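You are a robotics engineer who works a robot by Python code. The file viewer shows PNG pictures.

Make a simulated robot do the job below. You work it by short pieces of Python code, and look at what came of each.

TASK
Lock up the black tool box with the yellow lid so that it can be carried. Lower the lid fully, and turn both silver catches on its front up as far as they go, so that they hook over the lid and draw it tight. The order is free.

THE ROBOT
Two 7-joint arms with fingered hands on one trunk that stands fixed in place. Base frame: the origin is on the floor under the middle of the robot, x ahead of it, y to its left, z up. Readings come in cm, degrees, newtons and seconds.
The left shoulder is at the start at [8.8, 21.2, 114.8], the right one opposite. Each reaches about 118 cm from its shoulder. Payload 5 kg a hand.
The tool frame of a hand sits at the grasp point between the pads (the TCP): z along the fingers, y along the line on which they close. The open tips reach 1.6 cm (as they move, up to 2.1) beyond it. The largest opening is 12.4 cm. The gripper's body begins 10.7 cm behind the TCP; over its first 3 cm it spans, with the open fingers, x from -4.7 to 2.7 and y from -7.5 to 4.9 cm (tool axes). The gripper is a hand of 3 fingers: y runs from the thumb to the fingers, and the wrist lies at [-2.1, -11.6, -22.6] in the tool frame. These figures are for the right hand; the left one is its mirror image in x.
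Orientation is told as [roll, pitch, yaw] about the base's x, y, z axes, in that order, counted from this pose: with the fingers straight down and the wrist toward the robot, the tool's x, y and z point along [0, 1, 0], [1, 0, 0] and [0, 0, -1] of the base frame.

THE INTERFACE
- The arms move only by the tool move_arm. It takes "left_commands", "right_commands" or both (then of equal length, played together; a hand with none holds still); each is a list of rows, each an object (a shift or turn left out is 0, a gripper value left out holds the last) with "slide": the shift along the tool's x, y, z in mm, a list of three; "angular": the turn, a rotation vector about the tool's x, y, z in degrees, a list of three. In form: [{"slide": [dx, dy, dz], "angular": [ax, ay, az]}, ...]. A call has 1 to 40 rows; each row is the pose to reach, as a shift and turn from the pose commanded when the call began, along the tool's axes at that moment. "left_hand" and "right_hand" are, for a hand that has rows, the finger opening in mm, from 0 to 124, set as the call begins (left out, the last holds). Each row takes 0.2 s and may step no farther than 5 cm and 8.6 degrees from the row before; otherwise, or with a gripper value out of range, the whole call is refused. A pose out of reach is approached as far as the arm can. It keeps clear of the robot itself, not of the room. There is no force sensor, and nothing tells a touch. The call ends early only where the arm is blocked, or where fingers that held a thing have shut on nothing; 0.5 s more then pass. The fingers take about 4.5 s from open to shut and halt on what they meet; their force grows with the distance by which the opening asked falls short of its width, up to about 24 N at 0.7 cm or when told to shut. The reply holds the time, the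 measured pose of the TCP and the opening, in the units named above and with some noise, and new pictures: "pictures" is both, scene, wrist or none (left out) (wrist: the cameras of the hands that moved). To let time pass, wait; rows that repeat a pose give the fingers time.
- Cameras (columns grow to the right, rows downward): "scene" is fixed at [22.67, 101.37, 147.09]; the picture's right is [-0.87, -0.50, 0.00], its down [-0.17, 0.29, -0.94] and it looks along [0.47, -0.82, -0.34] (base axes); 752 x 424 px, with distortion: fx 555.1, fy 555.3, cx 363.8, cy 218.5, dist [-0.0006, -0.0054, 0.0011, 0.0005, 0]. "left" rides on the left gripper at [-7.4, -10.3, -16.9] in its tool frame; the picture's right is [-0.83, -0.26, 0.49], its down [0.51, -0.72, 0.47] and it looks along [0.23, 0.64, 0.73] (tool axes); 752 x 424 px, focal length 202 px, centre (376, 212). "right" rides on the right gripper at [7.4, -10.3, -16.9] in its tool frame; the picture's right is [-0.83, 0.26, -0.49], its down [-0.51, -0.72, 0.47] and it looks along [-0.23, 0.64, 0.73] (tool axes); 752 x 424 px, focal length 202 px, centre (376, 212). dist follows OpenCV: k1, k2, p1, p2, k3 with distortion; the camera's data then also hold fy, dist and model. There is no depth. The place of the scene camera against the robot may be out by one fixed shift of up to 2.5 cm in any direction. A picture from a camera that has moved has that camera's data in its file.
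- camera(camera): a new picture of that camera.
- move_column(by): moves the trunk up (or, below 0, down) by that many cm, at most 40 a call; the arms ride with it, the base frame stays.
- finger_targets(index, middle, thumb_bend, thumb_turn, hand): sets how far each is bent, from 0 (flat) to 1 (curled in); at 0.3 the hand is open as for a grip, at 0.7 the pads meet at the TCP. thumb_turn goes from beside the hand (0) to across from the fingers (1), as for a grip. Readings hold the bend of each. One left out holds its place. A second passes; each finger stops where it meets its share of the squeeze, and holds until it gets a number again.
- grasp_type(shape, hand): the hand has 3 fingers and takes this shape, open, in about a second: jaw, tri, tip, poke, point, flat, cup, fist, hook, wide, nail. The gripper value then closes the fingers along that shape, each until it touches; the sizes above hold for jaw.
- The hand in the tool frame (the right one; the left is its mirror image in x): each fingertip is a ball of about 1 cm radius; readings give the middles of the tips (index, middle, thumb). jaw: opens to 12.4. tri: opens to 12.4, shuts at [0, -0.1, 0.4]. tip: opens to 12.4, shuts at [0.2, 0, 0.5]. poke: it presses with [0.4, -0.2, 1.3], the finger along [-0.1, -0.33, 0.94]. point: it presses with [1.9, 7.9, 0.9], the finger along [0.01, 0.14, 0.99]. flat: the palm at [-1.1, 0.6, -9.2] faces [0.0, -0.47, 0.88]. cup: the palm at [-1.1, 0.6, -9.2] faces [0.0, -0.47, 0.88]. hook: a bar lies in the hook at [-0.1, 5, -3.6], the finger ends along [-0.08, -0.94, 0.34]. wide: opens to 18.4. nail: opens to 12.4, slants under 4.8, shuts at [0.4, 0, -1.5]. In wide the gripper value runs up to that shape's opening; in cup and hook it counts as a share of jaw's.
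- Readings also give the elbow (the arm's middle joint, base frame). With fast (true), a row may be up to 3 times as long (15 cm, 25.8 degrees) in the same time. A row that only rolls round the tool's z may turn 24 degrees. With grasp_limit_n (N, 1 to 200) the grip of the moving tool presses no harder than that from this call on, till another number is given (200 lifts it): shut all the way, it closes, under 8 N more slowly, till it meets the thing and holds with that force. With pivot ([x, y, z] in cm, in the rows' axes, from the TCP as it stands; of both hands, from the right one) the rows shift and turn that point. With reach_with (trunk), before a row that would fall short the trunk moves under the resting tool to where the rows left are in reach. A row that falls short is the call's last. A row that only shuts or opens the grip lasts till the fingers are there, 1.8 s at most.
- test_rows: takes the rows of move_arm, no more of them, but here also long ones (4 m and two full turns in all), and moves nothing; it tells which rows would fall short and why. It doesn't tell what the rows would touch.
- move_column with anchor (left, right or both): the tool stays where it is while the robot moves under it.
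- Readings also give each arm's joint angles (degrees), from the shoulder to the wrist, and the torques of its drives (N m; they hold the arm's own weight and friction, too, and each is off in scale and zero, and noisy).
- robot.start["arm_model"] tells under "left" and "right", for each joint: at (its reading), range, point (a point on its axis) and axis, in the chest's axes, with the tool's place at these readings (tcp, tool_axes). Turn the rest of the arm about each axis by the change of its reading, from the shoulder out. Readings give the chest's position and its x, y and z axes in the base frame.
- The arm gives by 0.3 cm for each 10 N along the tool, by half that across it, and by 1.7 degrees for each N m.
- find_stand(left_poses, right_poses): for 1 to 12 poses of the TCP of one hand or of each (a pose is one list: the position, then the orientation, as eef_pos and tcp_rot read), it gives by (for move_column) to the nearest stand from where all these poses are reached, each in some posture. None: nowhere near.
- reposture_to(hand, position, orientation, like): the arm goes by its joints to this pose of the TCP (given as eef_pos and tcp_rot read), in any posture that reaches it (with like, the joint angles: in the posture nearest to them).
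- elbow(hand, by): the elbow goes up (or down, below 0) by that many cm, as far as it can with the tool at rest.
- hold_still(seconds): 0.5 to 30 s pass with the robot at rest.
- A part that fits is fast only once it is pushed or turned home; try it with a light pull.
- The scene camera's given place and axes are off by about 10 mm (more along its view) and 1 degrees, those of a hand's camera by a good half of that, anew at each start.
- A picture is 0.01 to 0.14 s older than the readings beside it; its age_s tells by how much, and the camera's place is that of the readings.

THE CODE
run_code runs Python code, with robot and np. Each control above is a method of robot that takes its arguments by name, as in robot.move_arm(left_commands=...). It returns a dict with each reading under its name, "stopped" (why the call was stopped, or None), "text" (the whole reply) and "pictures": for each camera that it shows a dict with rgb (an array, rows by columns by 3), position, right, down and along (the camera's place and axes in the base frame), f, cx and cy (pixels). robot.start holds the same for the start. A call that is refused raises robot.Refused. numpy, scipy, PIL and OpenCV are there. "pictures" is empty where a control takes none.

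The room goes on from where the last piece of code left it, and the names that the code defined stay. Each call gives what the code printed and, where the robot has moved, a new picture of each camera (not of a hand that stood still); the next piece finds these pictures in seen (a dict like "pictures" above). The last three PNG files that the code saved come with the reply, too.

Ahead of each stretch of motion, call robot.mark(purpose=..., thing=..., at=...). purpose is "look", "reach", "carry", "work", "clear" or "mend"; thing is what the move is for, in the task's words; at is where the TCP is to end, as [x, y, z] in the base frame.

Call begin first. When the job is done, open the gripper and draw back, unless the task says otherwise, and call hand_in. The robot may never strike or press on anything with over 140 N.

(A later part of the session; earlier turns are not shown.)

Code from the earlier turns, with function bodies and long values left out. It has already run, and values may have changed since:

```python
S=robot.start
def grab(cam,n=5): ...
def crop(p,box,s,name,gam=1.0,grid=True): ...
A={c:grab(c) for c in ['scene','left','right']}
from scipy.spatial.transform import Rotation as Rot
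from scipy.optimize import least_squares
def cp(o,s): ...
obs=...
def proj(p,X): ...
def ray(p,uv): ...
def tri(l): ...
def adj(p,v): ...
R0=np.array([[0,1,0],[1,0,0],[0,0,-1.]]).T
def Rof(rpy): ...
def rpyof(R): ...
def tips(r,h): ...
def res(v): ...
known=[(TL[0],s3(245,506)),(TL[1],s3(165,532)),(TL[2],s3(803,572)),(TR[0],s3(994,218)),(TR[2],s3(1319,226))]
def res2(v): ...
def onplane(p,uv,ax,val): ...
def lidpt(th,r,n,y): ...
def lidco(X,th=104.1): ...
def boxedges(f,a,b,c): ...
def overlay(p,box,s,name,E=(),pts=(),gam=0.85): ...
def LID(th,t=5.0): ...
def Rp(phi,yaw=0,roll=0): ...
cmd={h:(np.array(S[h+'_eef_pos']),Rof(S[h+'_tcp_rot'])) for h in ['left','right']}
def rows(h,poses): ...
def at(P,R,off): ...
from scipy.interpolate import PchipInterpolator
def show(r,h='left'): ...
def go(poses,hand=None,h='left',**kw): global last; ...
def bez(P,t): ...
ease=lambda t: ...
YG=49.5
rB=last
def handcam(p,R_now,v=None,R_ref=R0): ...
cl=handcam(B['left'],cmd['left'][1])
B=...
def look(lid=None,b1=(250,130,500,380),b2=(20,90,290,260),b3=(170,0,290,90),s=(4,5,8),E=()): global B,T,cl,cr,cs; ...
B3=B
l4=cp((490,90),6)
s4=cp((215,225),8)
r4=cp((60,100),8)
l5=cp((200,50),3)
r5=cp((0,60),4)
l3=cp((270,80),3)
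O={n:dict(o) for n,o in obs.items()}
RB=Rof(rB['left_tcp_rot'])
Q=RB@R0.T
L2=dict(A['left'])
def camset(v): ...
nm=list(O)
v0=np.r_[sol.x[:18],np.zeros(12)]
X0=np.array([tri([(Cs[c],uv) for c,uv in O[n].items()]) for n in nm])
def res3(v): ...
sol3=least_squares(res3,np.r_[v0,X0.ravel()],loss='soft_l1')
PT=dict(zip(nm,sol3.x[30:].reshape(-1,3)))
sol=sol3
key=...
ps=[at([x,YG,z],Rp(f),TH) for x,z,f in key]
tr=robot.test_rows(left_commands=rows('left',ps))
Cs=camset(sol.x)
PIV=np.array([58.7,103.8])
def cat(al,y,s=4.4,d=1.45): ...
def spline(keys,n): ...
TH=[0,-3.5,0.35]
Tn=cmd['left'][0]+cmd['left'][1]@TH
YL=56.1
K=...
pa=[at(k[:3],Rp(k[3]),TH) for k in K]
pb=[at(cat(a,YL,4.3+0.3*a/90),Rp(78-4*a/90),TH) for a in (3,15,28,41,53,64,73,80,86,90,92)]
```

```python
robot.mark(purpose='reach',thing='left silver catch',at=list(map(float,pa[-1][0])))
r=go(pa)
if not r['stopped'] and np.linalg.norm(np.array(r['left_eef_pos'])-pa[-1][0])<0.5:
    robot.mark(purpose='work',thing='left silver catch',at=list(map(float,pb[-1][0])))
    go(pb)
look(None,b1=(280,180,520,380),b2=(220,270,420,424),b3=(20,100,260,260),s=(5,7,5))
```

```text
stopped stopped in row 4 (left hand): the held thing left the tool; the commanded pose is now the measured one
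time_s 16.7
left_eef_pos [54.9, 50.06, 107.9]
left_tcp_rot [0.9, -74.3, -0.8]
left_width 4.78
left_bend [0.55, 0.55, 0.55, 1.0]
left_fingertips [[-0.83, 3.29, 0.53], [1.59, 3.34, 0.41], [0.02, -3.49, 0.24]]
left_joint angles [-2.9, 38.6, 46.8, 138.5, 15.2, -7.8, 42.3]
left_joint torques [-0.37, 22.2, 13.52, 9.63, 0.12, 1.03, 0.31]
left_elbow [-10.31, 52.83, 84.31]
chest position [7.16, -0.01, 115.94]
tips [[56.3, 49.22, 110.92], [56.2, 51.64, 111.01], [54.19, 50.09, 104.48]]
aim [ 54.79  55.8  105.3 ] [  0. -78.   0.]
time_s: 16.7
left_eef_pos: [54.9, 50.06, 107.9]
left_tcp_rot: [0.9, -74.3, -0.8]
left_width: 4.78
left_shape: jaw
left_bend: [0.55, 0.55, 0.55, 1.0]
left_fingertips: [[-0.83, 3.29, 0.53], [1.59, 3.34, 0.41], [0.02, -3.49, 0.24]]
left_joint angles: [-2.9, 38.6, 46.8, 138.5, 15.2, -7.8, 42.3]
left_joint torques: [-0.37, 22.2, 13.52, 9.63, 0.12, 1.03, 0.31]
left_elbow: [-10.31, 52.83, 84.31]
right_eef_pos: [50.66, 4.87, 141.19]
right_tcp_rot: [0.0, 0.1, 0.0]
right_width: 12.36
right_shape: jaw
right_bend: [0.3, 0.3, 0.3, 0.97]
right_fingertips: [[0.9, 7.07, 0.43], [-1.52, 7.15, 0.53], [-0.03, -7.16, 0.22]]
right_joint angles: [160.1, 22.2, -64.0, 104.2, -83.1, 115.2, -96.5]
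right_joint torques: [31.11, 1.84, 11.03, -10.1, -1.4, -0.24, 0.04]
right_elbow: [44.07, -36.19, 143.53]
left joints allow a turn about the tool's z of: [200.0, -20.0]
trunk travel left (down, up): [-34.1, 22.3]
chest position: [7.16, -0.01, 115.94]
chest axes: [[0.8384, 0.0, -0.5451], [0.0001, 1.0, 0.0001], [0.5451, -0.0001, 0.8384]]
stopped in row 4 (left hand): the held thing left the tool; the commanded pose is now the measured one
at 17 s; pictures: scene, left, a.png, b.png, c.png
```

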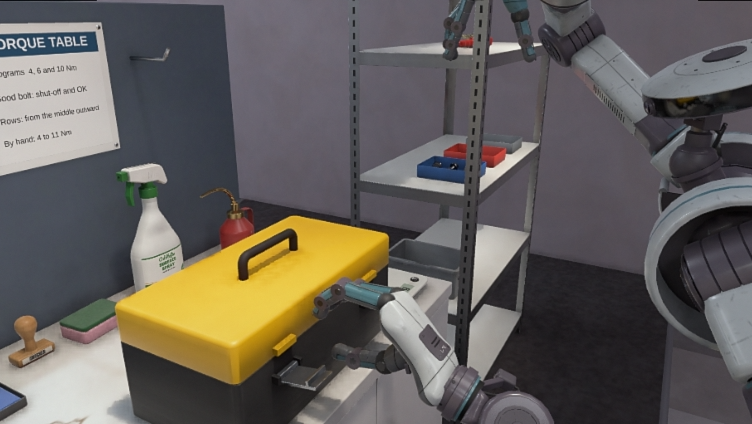

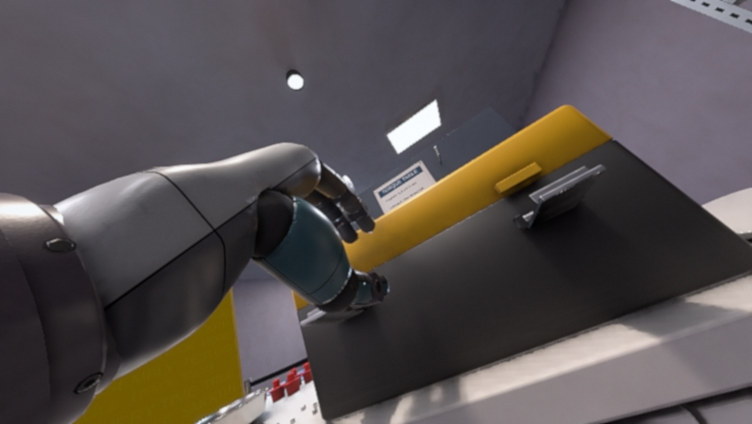

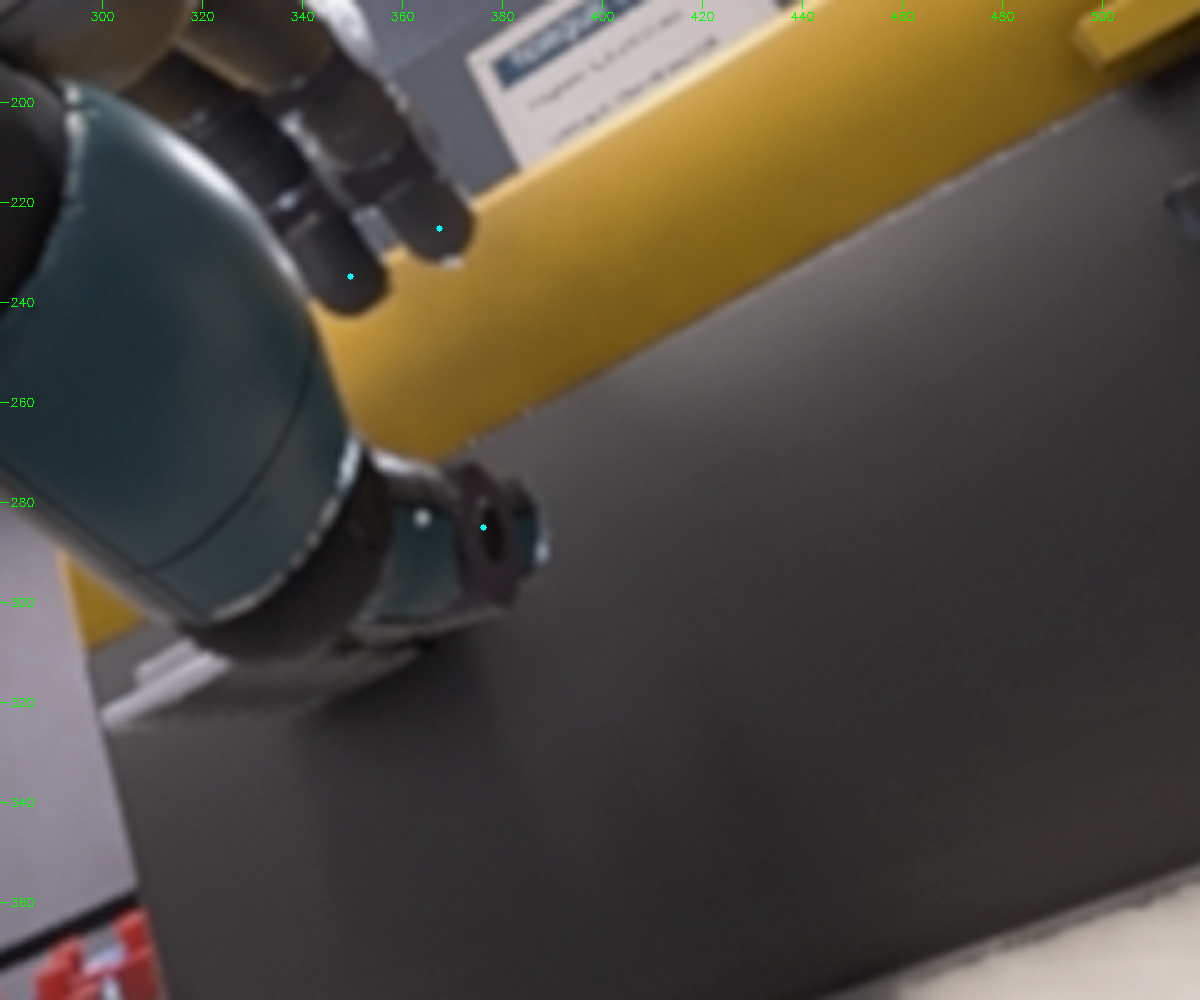

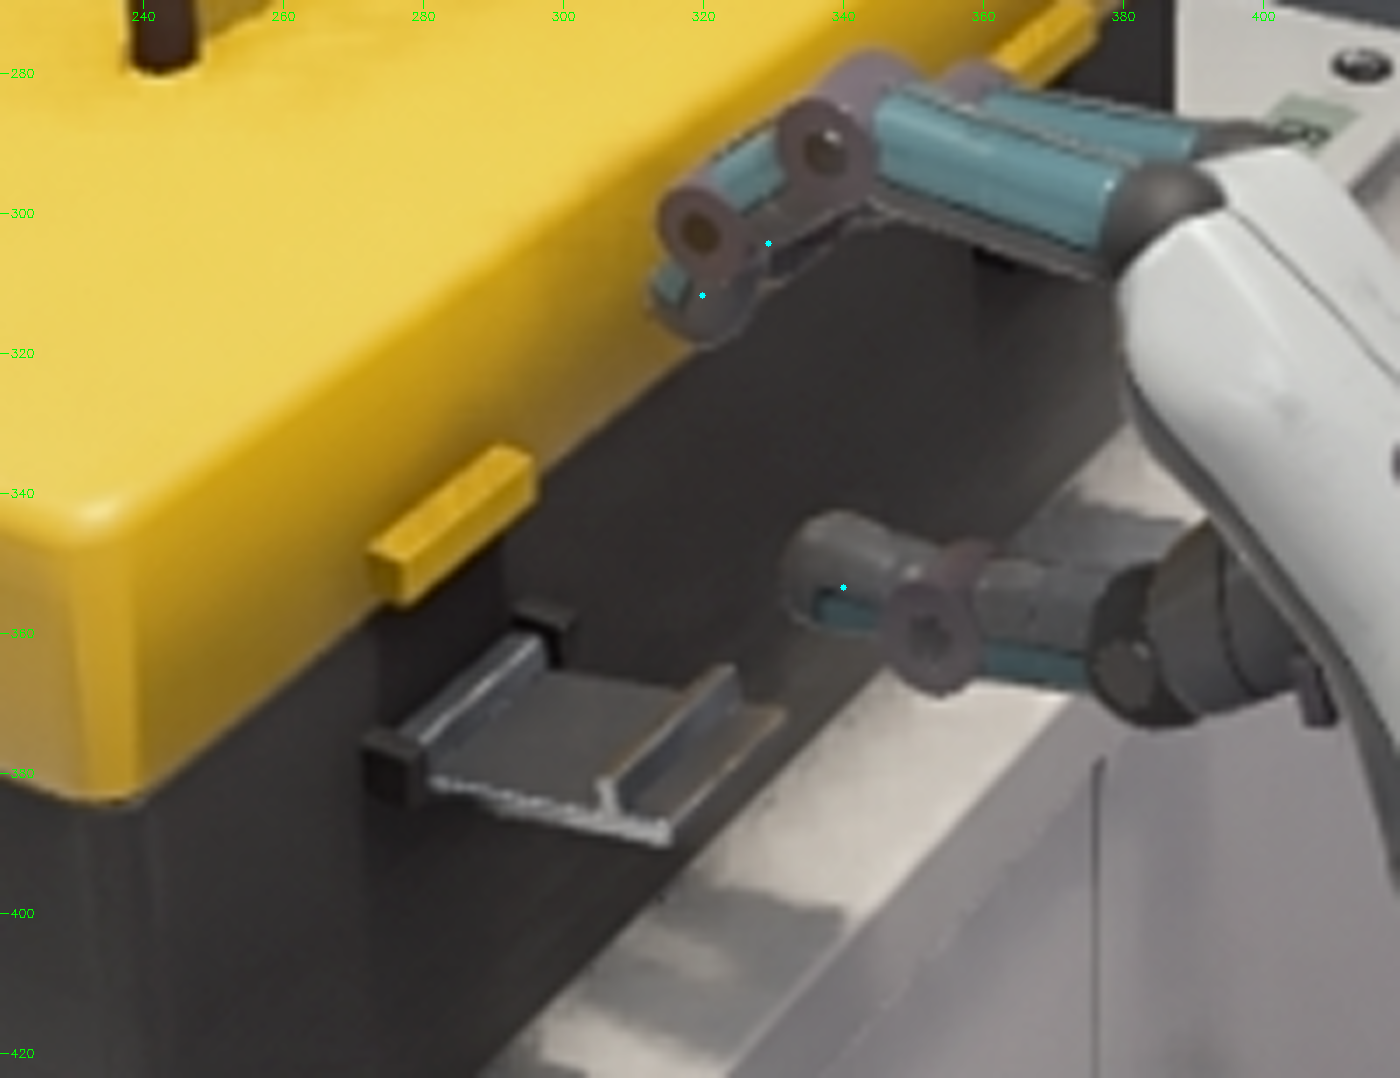

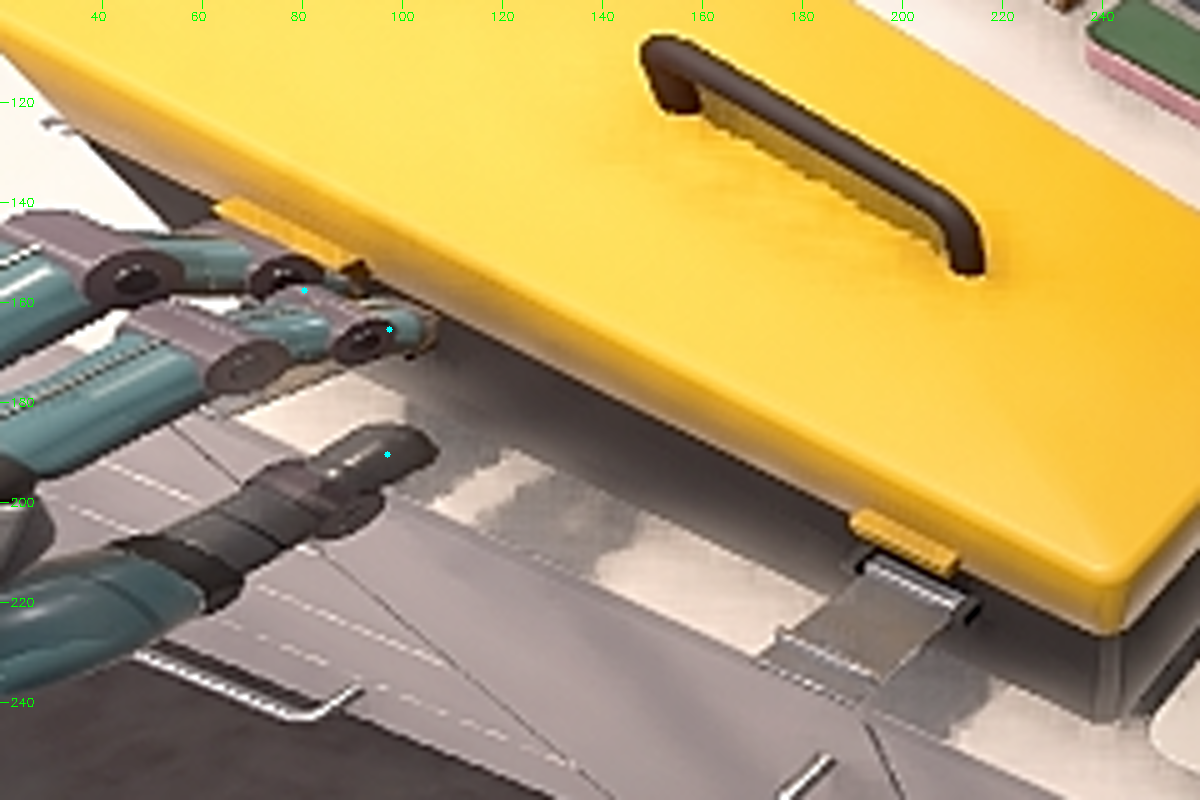

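```python
def resync(h='left'):
    rs=[robot.camera(camera='scene') for _ in range(3)]
    rs=[r for r in rs if h+'_eef_pos' in r] or [last]
    cmd[h]=(np.mean([r[h+'_eef_pos'] for r in rs],0),Rot.from_matrix([Rof(r[h+'_tcp_rot']) for r in rs]).mean().as_matrix())
resync(); print(cmd['left'][0])
robot.mark(purpose='reach',thing='left silver catch',at=list(map(float,pa[-1][0])))
r=go(pa[4:],grasp_limit_n=200)
if not r['stopped'] and np.linalg.norm(np.array(r['left_eef_pos'])-pa[-1][0])<0.5:
    robot.mark(purpose='work',thing='left silver catch',at=list(map(float,pb[-1][0])))
    go(pb)
look(None,b1=(280,180,520,380),b2=(220,270,420,424),b3=(20,100,260,260),s=(5,7,5))
```

```text
[ 54.9   50.06 107.9 ]
stopped None
time_s 18.2
left_eef_pos [54.62, 56.01, 105.13]
left_tcp_rot [0.3, -77.6, -0.2]
left_width 4.85
left_bend [0.54, 0.54, 0.55, 1.0]
left_fingertips [[-0.85, 3.4, 0.43], [1.46, 3.34, 0.55], [0.02, -3.49, 0.24]]
left_joint angles [-4.6, 37.7, 47.6, 129.9, 15.4, 4.7, 42.3]
left_joint torques [-0.42, 22.63, 13.81, 10.35, 0.1, 1.17, 0.22]
left_elbow [-11.53, 52.37, 84.71]
chest position [7.16, 0.0, 115.95]
tips [[55.77, 55.16, 108.36], [55.87, 57.47, 108.28], [54.1, 56.03, 101.67]]
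aim [ 54.79  55.8  105.3 ] [  0. -78.   0.]
stopped None
time_s 20.9
left_eef_pos [57.89, 56.09, 111.88]
left_tcp_rot [0.3, -73.6, -0.5]
left_width 4.95
left_bend [0.54, 0.54, 0.54, 1.0]
left_fingertips [[-0.85, 3.4, 0.43], [1.46, 3.34, 0.55], [0.09, -3.72, 0.41]]
left_joint angles [-4.4, 48.0, 52.5, 130.6, 19.7, -6.2, 46.2]
left_joint torques [3.6, 25.45, 14.76, 7.19, -0.03, 1.16, 0.32]
left_elbow [-7.68, 58.58, 89.86]
chest position [7.11, 0.0, 115.95]
tips [[59.26, 55.23, 115.02], [59.37, 57.54, 114.93], [57.23, 56.19, 108.2]]
aim [ 58.05  56.1  111.91] [  0.   -73.91   0.  ]
at 21 s; pictures: scene, left, a.png, b.png, c.png
```

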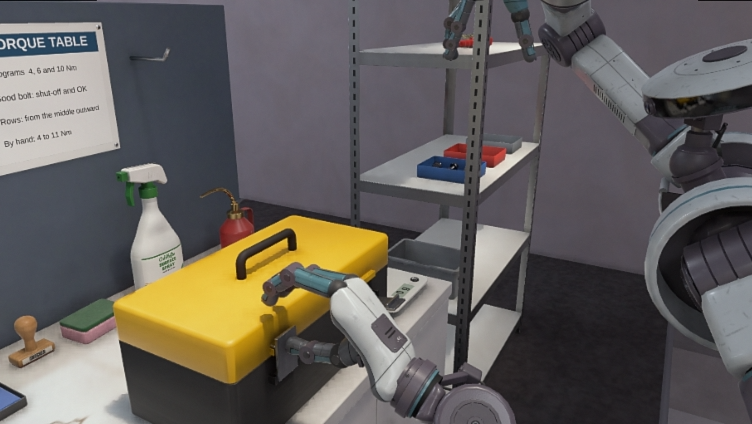

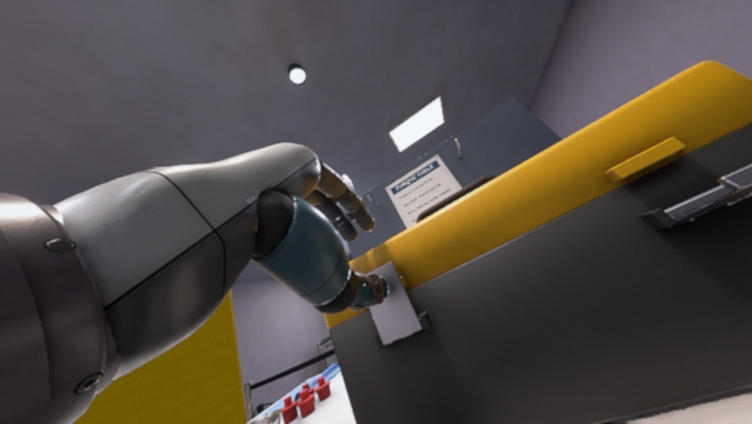

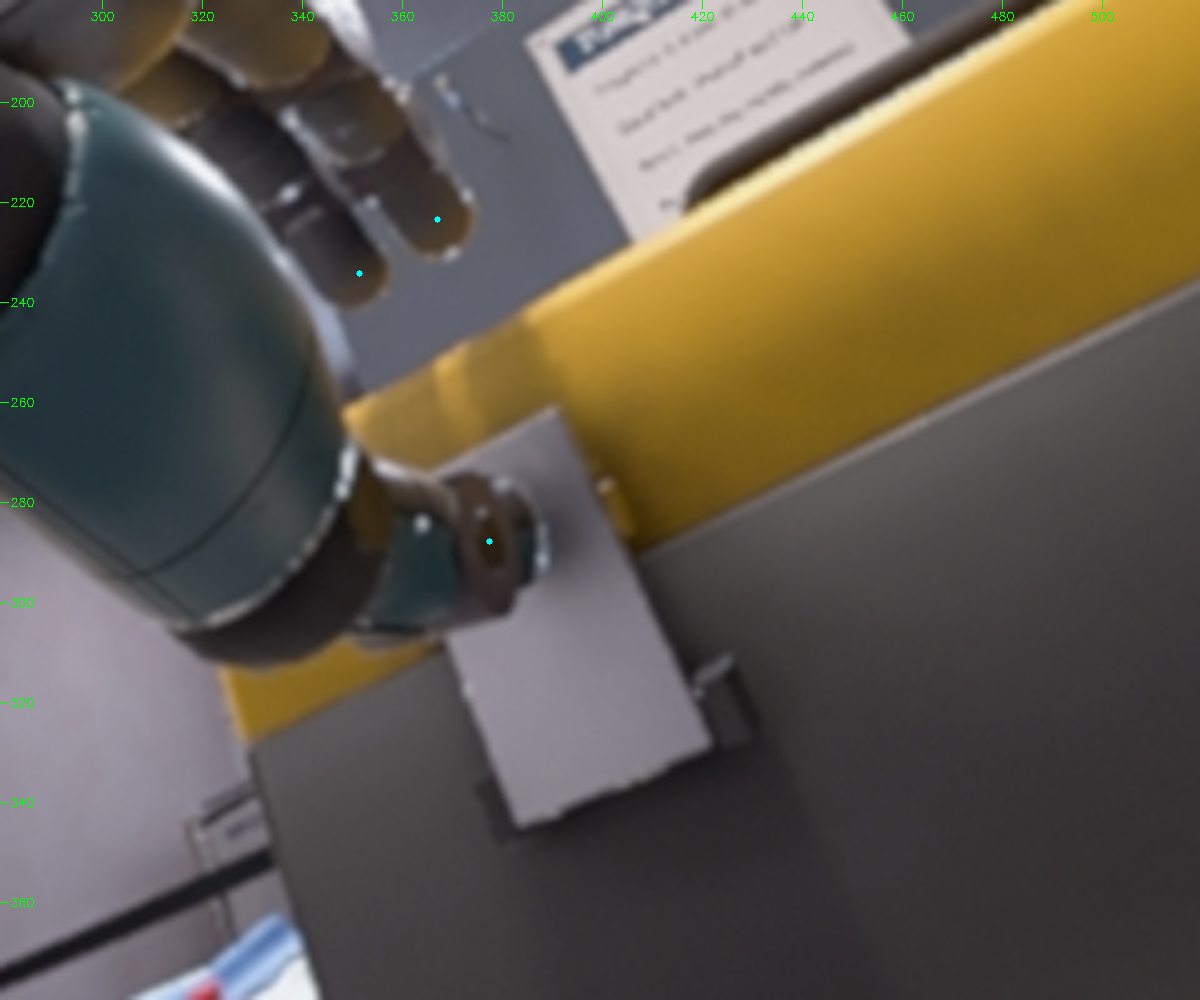

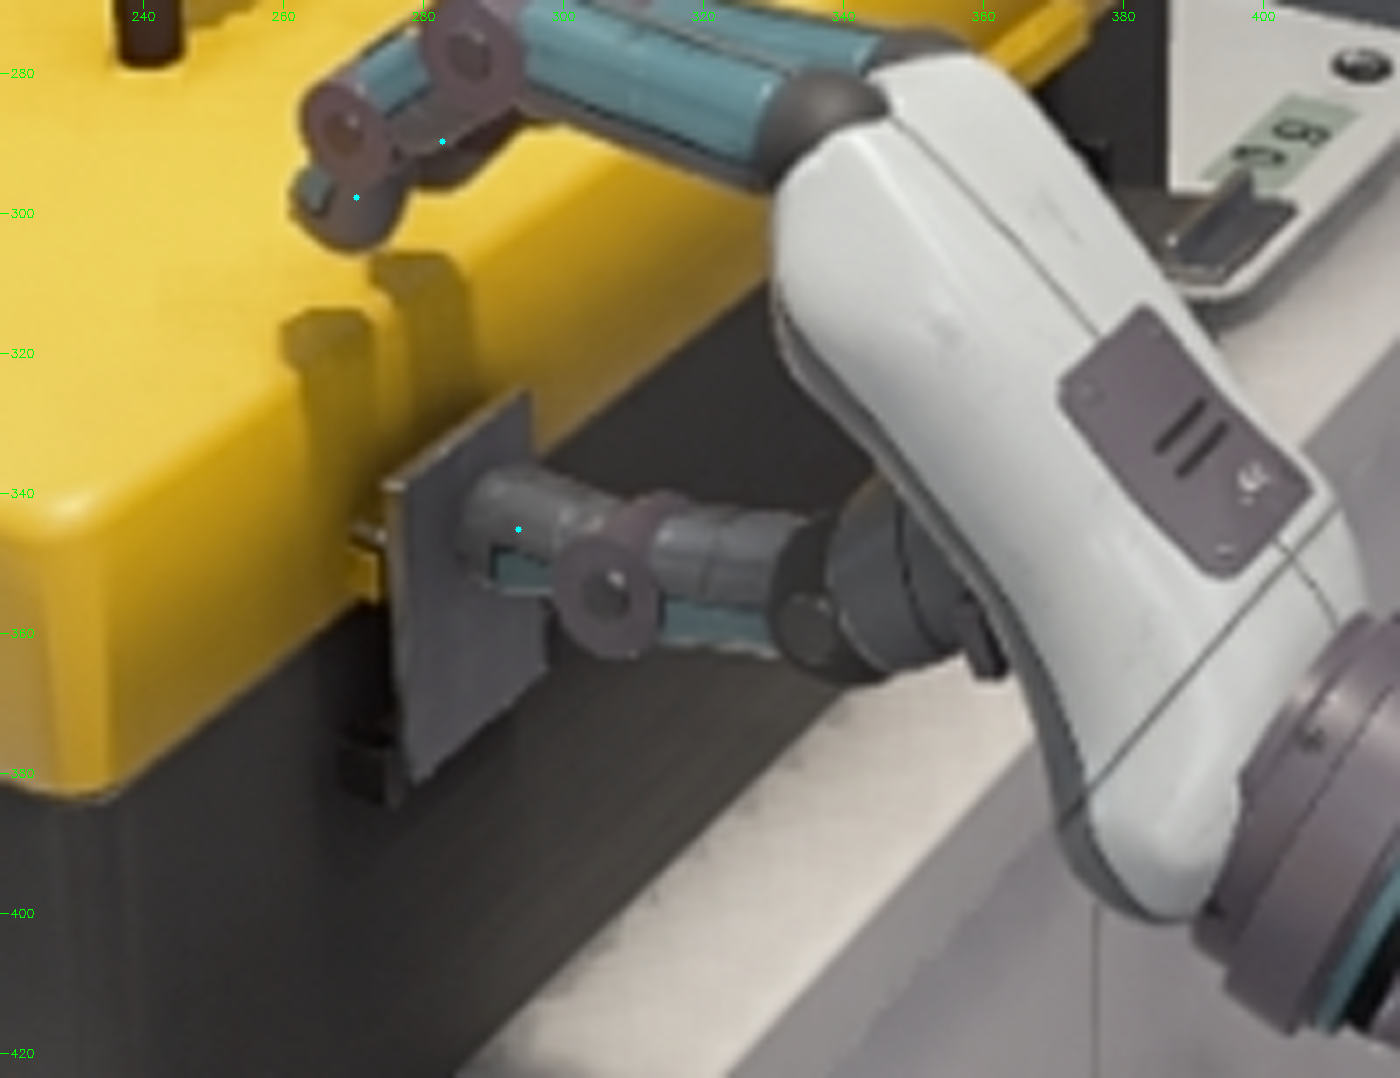

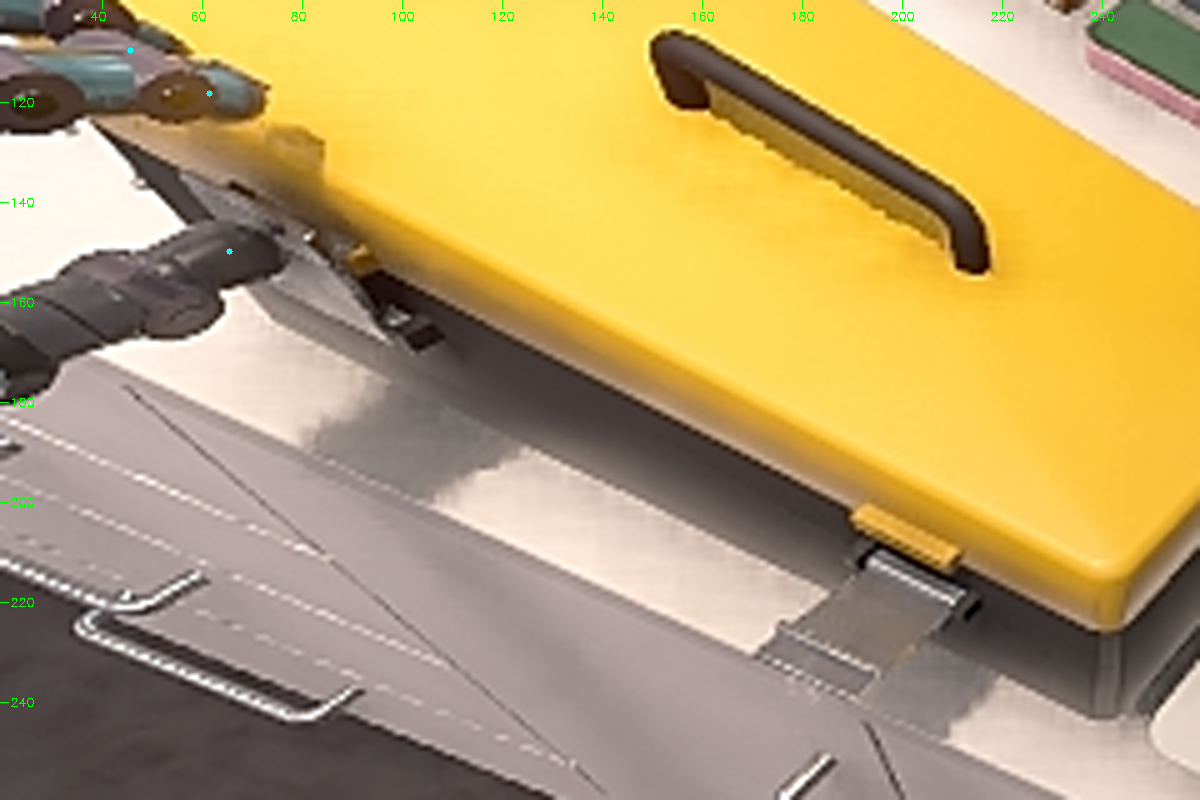

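```python
l6=cp((280,180),5); s6=cp((220,270),7); r6=cp((20,100),5)
tr_=tri([(cl,l6(555,408)),(cs,s6(530,392))]); br=tri([(cl,l6(712,745)),(cs,s6(548,668))]); bl=tri([(cl,l6(518,828)),(cs,s6(418,782))])
tl=onplane(cs,s6(403,487),1,bl[1])
print(tr_,br,bl,tl)
for a,b in [(tr_,br),(tl,bl),(onplane(cl,l6(555,408),1,br[1]),onplane(cl,l6(712,745),1,br[1]))]: print(np.degrees(np.arctan2(a[0]-b[0],a[2]-b[2])))
print('R pin',tri([(cl,(664,210.5)),(cr,r6(873,552))]),'R tip',tri([(cs,s6(1297,210)),(cr,r6(858,700))]),tri([(cs,s6(1222,278)),(cr,r6(757,655))]))
g=grab('scene',10)
crop(g,(255,318,310,392),16,'b.png',0.6)
g=grab('right',10)
crop(g,(45,125,120,180),16,'c.png',0.8)
g=grab('left',10)
crop(g,(360,250,445,355),10,'a.png',0.6)
```

```text
[ 58.2   54.32 109.84] [ 58.17  54.24 103.73] [ 58.2   58.2  103.71] [ 58.15  58.2  109.86]
0.325415509849305
-0.44602626939606393
-0.1847481706944146
R pin [ 58.89  35.55 104.43] R tip [ 53.21  31.68 104.26] [ 53.17  35.62 104.4 ]
at 21 s; pictures: b.png, c.png, a.png
```

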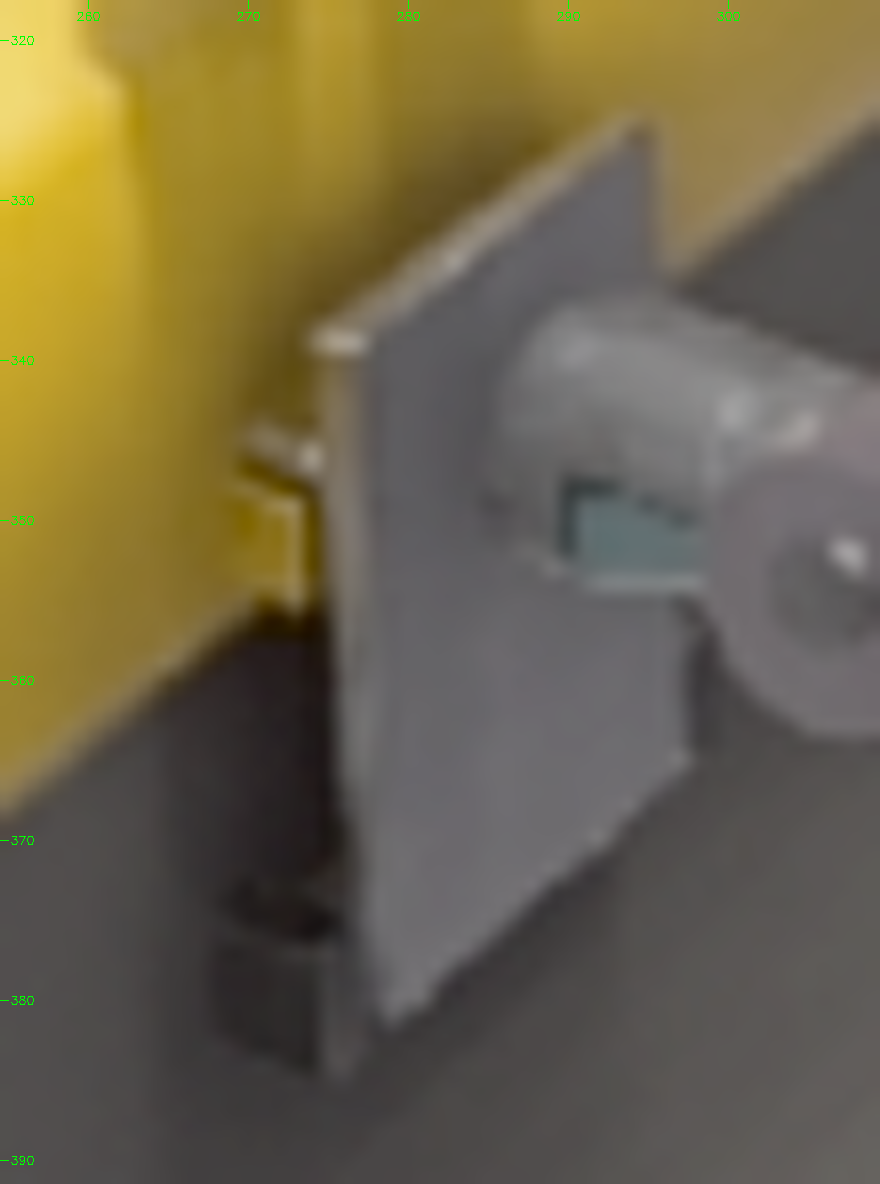

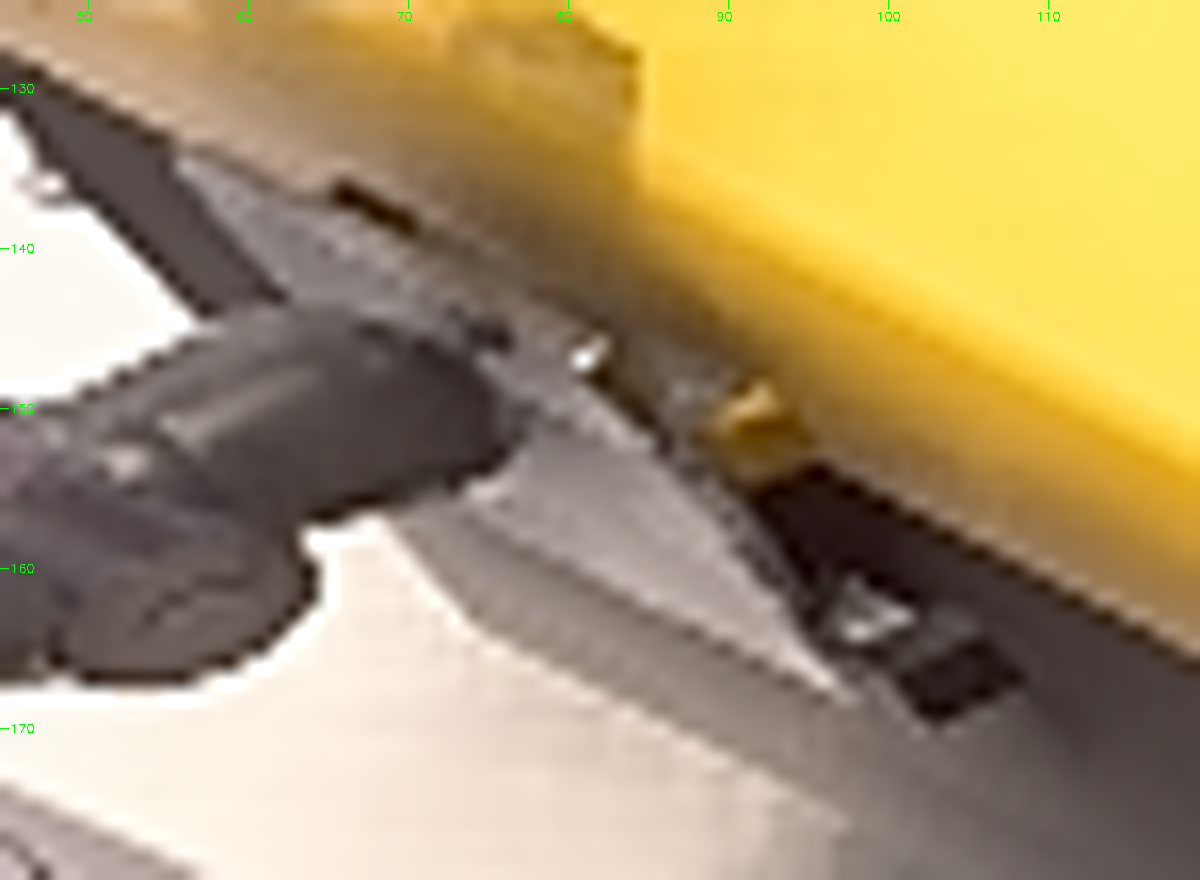

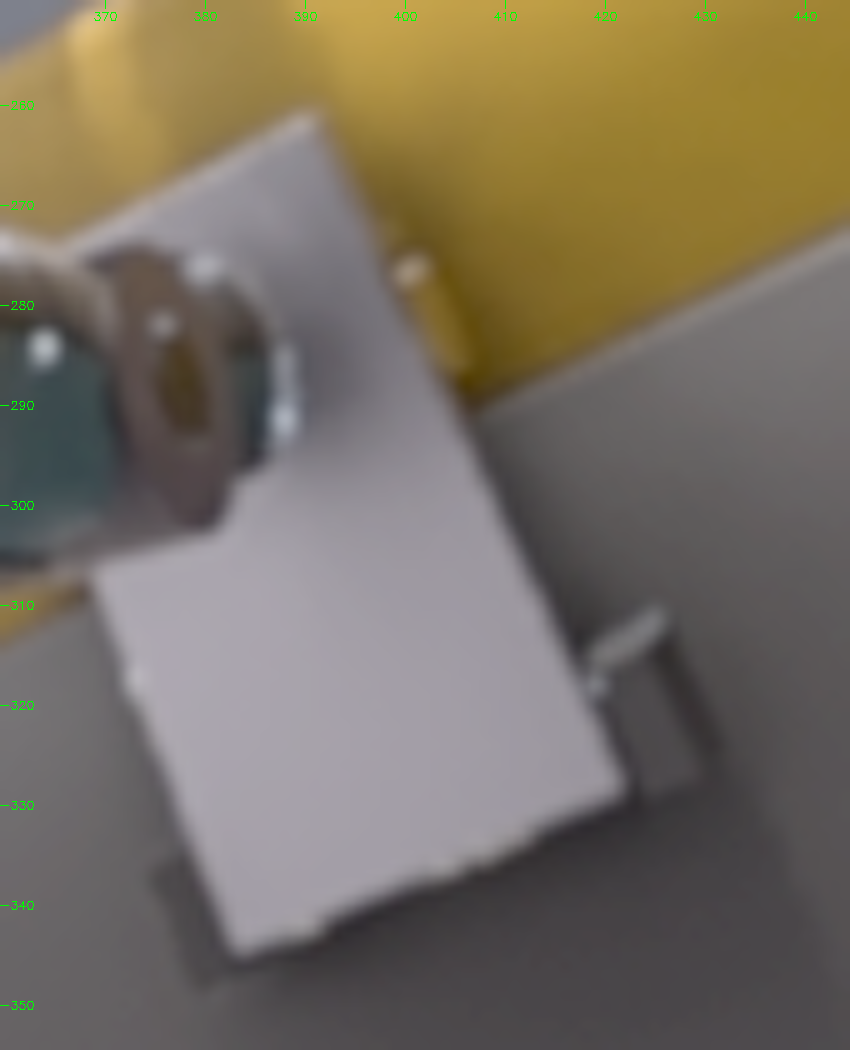

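```python
YR=33.7
PIV=np.array([58.75,103.85])
Tn=cmd['left'][0]+cmd['left'][1]@TH
def planR(yaw,phi):
    K=spline([[*Tn,73.9,0],[55.6,55.6,108.2,74.5,0],[54.3,51,106.6,76,yaw*0.25],[54.1,44,103.6,phi-1,yaw*0.7],[54.3,38.5,101.9,phi,yaw*0.95],[54.5,YR+0.3,101.85,phi,yaw]],12)
    pa=[at(k[:3],Rp(k[3],k[4]),TH) for k in K]
    pb=[at(cat(a,YR,4.2+0.4*a/90,1.5),Rp(phi-4*a/90,yaw),TH) for a in (3,15,28,41,53,64,73,80,85,89,91)]
    return pa,pb
for yaw,phi in [(-15,80),(-20,80),(-25,80),(-30,80)]:
    pa,pb=planR(yaw,phi)
    dm=min(np.linalg.norm(p+R@[2.1,-11.6,-22.6]-[8.8,21.2,114.8]) for p,R in pa+pb)
    print(yaw,phi,round(dm,1),robot.test_rows(left_commands=rows('left',pa+pb))['text'])
for p,R in pa+pb: print(p+R@TH,p+R@[1.5,3.4,0.55])
```

```text
-15 80 33.2 left hand would fall short: row 13, 14, 15, 16, 17, 18, 19, 20, 21, 22, 23 (row 13: joint 4 at its end (1 is at the shoulder); short by 0.5 cm and 0.0 degrees; the last pose is in reach with the trunk moved by 5.0 cm; with reach_with the robot looks for a place from which the rows are in reach)
left fingertips at the last pose, as now bent (base frame): [[58.9, 32.4, 115.1], [59.6, 34.7, 115.1], [57.4, 33.8, 108.2]]
-20 80 35.0 left hand would fall short: row 17 (row 17: joint 4 at its end (1 is at the shoulder); short by 1.0 cm and 1.0 degrees; another posture of the arm reaches the last pose; with reach_with the robot looks for a place from which the rows are in reach)
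left fingertips at the last pose, as now bent (base frame): [[58.8, 32.2, 115.1], [59.6, 34.5, 115.1], [57.4, 33.8, 108.2]]
-25 80 36.9 every row is in reach
left fingertips at the last pose, as now bent (base frame): [[58.7, 32.1, 115.1], [59.7, 34.3, 115.1], [57.4, 33.8, 108.2]]
-30 80 38.9 every row is in reach
left fingertips at the last pose, as now bent (base frame): [[58.5, 32.0, 115.1], [59.7, 34.1, 115.1], [57.5, 33.8, 108.2]]
[ 55.84  55.75 108.27] [ 57.89  57.25 114.86]
[ 55.03  54.67 107.86] [ 57.05  56.13 114.47]
[ 54.48  52.55 107.15] [ 56.52  53.89 113.78]
[ 54.27  50.42 106.37] [ 56.31  51.63 113.03]
[ 54.18  48.32 105.45] [ 56.19  49.4  112.14]
[ 54.12  46.15 104.47] [ 56.09  47.11 111.18]
[ 54.1   44.02 103.61] [ 56.05  44.88 110.34]
[ 54.14  41.96 102.8 ] [ 56.08  42.73 109.55]
[ 54.23  39.94 102.11] [ 56.17  40.63 108.87]
[ 54.32  37.94 101.89] [ 56.27  38.58 108.65]
[ 54.41  35.96 101.86] [ 56.36  36.57 108.62]
[ 54.5   34.   101.85] [ 56.46  34.6  108.61]
[ 54.46  33.7  102.57] [ 56.44  34.29 109.33]
[ 54.24  33.7  103.51] [ 56.27  34.26 110.25]
[ 54.23  33.7  104.56] [ 56.31  34.23 111.28]
[ 54.46  33.7  105.59] [ 56.6   34.19 112.31]
[ 54.88  33.7  106.49] [ 57.08  34.16 113.19]
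[ 55.44  33.7  107.22] [ 57.68  34.13 113.91]
[ 55.99  33.7  107.74] [ 58.28  34.11 114.41]
[ 56.48  33.7  108.08] [ 58.8   34.09 114.74]
[ 56.86  33.7  108.28] [ 59.2   34.08 114.93]
[ 57.17  33.7  108.42] [ 59.53  34.07 115.07]
[ 57.33  33.7  108.48] [ 59.7   34.06 115.13]
at 21 s; pictures: scene
```

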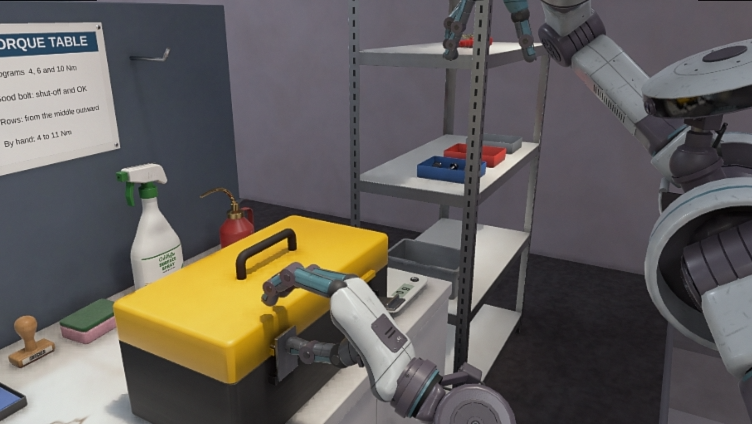

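```python
pa,pb=planR(-28,80)
robot.mark(purpose='reach',thing='right silver catch',at=list(map(float,pa[-1][0])))
r=go(pa)
if not r['stopped'] and np.linalg.norm(np.array(r['left_eef_pos'])-pa[-1][0])<0.6:
    robot.mark(purpose='work',thing='right silver catch',at=list(map(float,pb[-1][0])))
    go(pb)
if last['stopped']: resync()
look(None,b1=(280,180,520,380),b2=(220,240,440,424),b3=(20,100,260,260),s=(5,6,6))
```

```text
stopped None
time_s 23.8
left_eef_pos [54.85, 33.9, 105.53]
left_tcp_rot [-0.3, -80.1, -27.5]
left_width 4.88
left_bend [0.54, 0.54, 0.54, 1.0]
left_fingertips [[-0.85, 3.4, 0.43], [1.46, 3.34, 0.55], [0.08, -3.48, 0.42]]
left_joint angles [-3.5, 46.5, 31.8, 137.4, 18.7, 14.9, 42.4]
left_joint torques [2.91, 21.43, 13.49, 10.2, 0.53, 1.18, 0.31]
left_elbow [-7.82, 57.44, 87.61]
chest position [7.16, -0.02, 115.95]
tips [[55.35, 32.68, 108.81], [56.52, 34.67, 108.72], [54.72, 34.05, 102.03]]
aim [ 54.73  33.88 105.36] [  0. -80. -28.]
stopped None
time_s 26.4
left_eef_pos [57.8, 33.39, 111.84]
left_tcp_rot [-0.7, -75.8, -27.2]
left_width 4.87
left_bend [0.54, 0.54, 0.55, 1.0]
left_fingertips [[-0.85, 3.4, 0.43], [1.46, 3.34, 0.55], [-0.08, -3.58, 0.4]]
left_joint angles [1.1, 55.5, 36.1, 139.0, 23.5, 3.1, 47.1]
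left_joint torques [6.55, 24.62, 14.29, 5.11, 0.05, 0.73, 0.04]
left_elbow [-2.28, 61.91, 91.52]
chest position [7.12, -0.01, 115.95]
tips [[58.51, 32.06, 115.03], [59.68, 34.06, 114.94], [57.32, 33.54, 108.27]]
aim [ 57.78  33.46 111.96] [ -0.   -75.96 -28.  ]
at 26 s; pictures: scene, left, a.png, b.png, c.png
```

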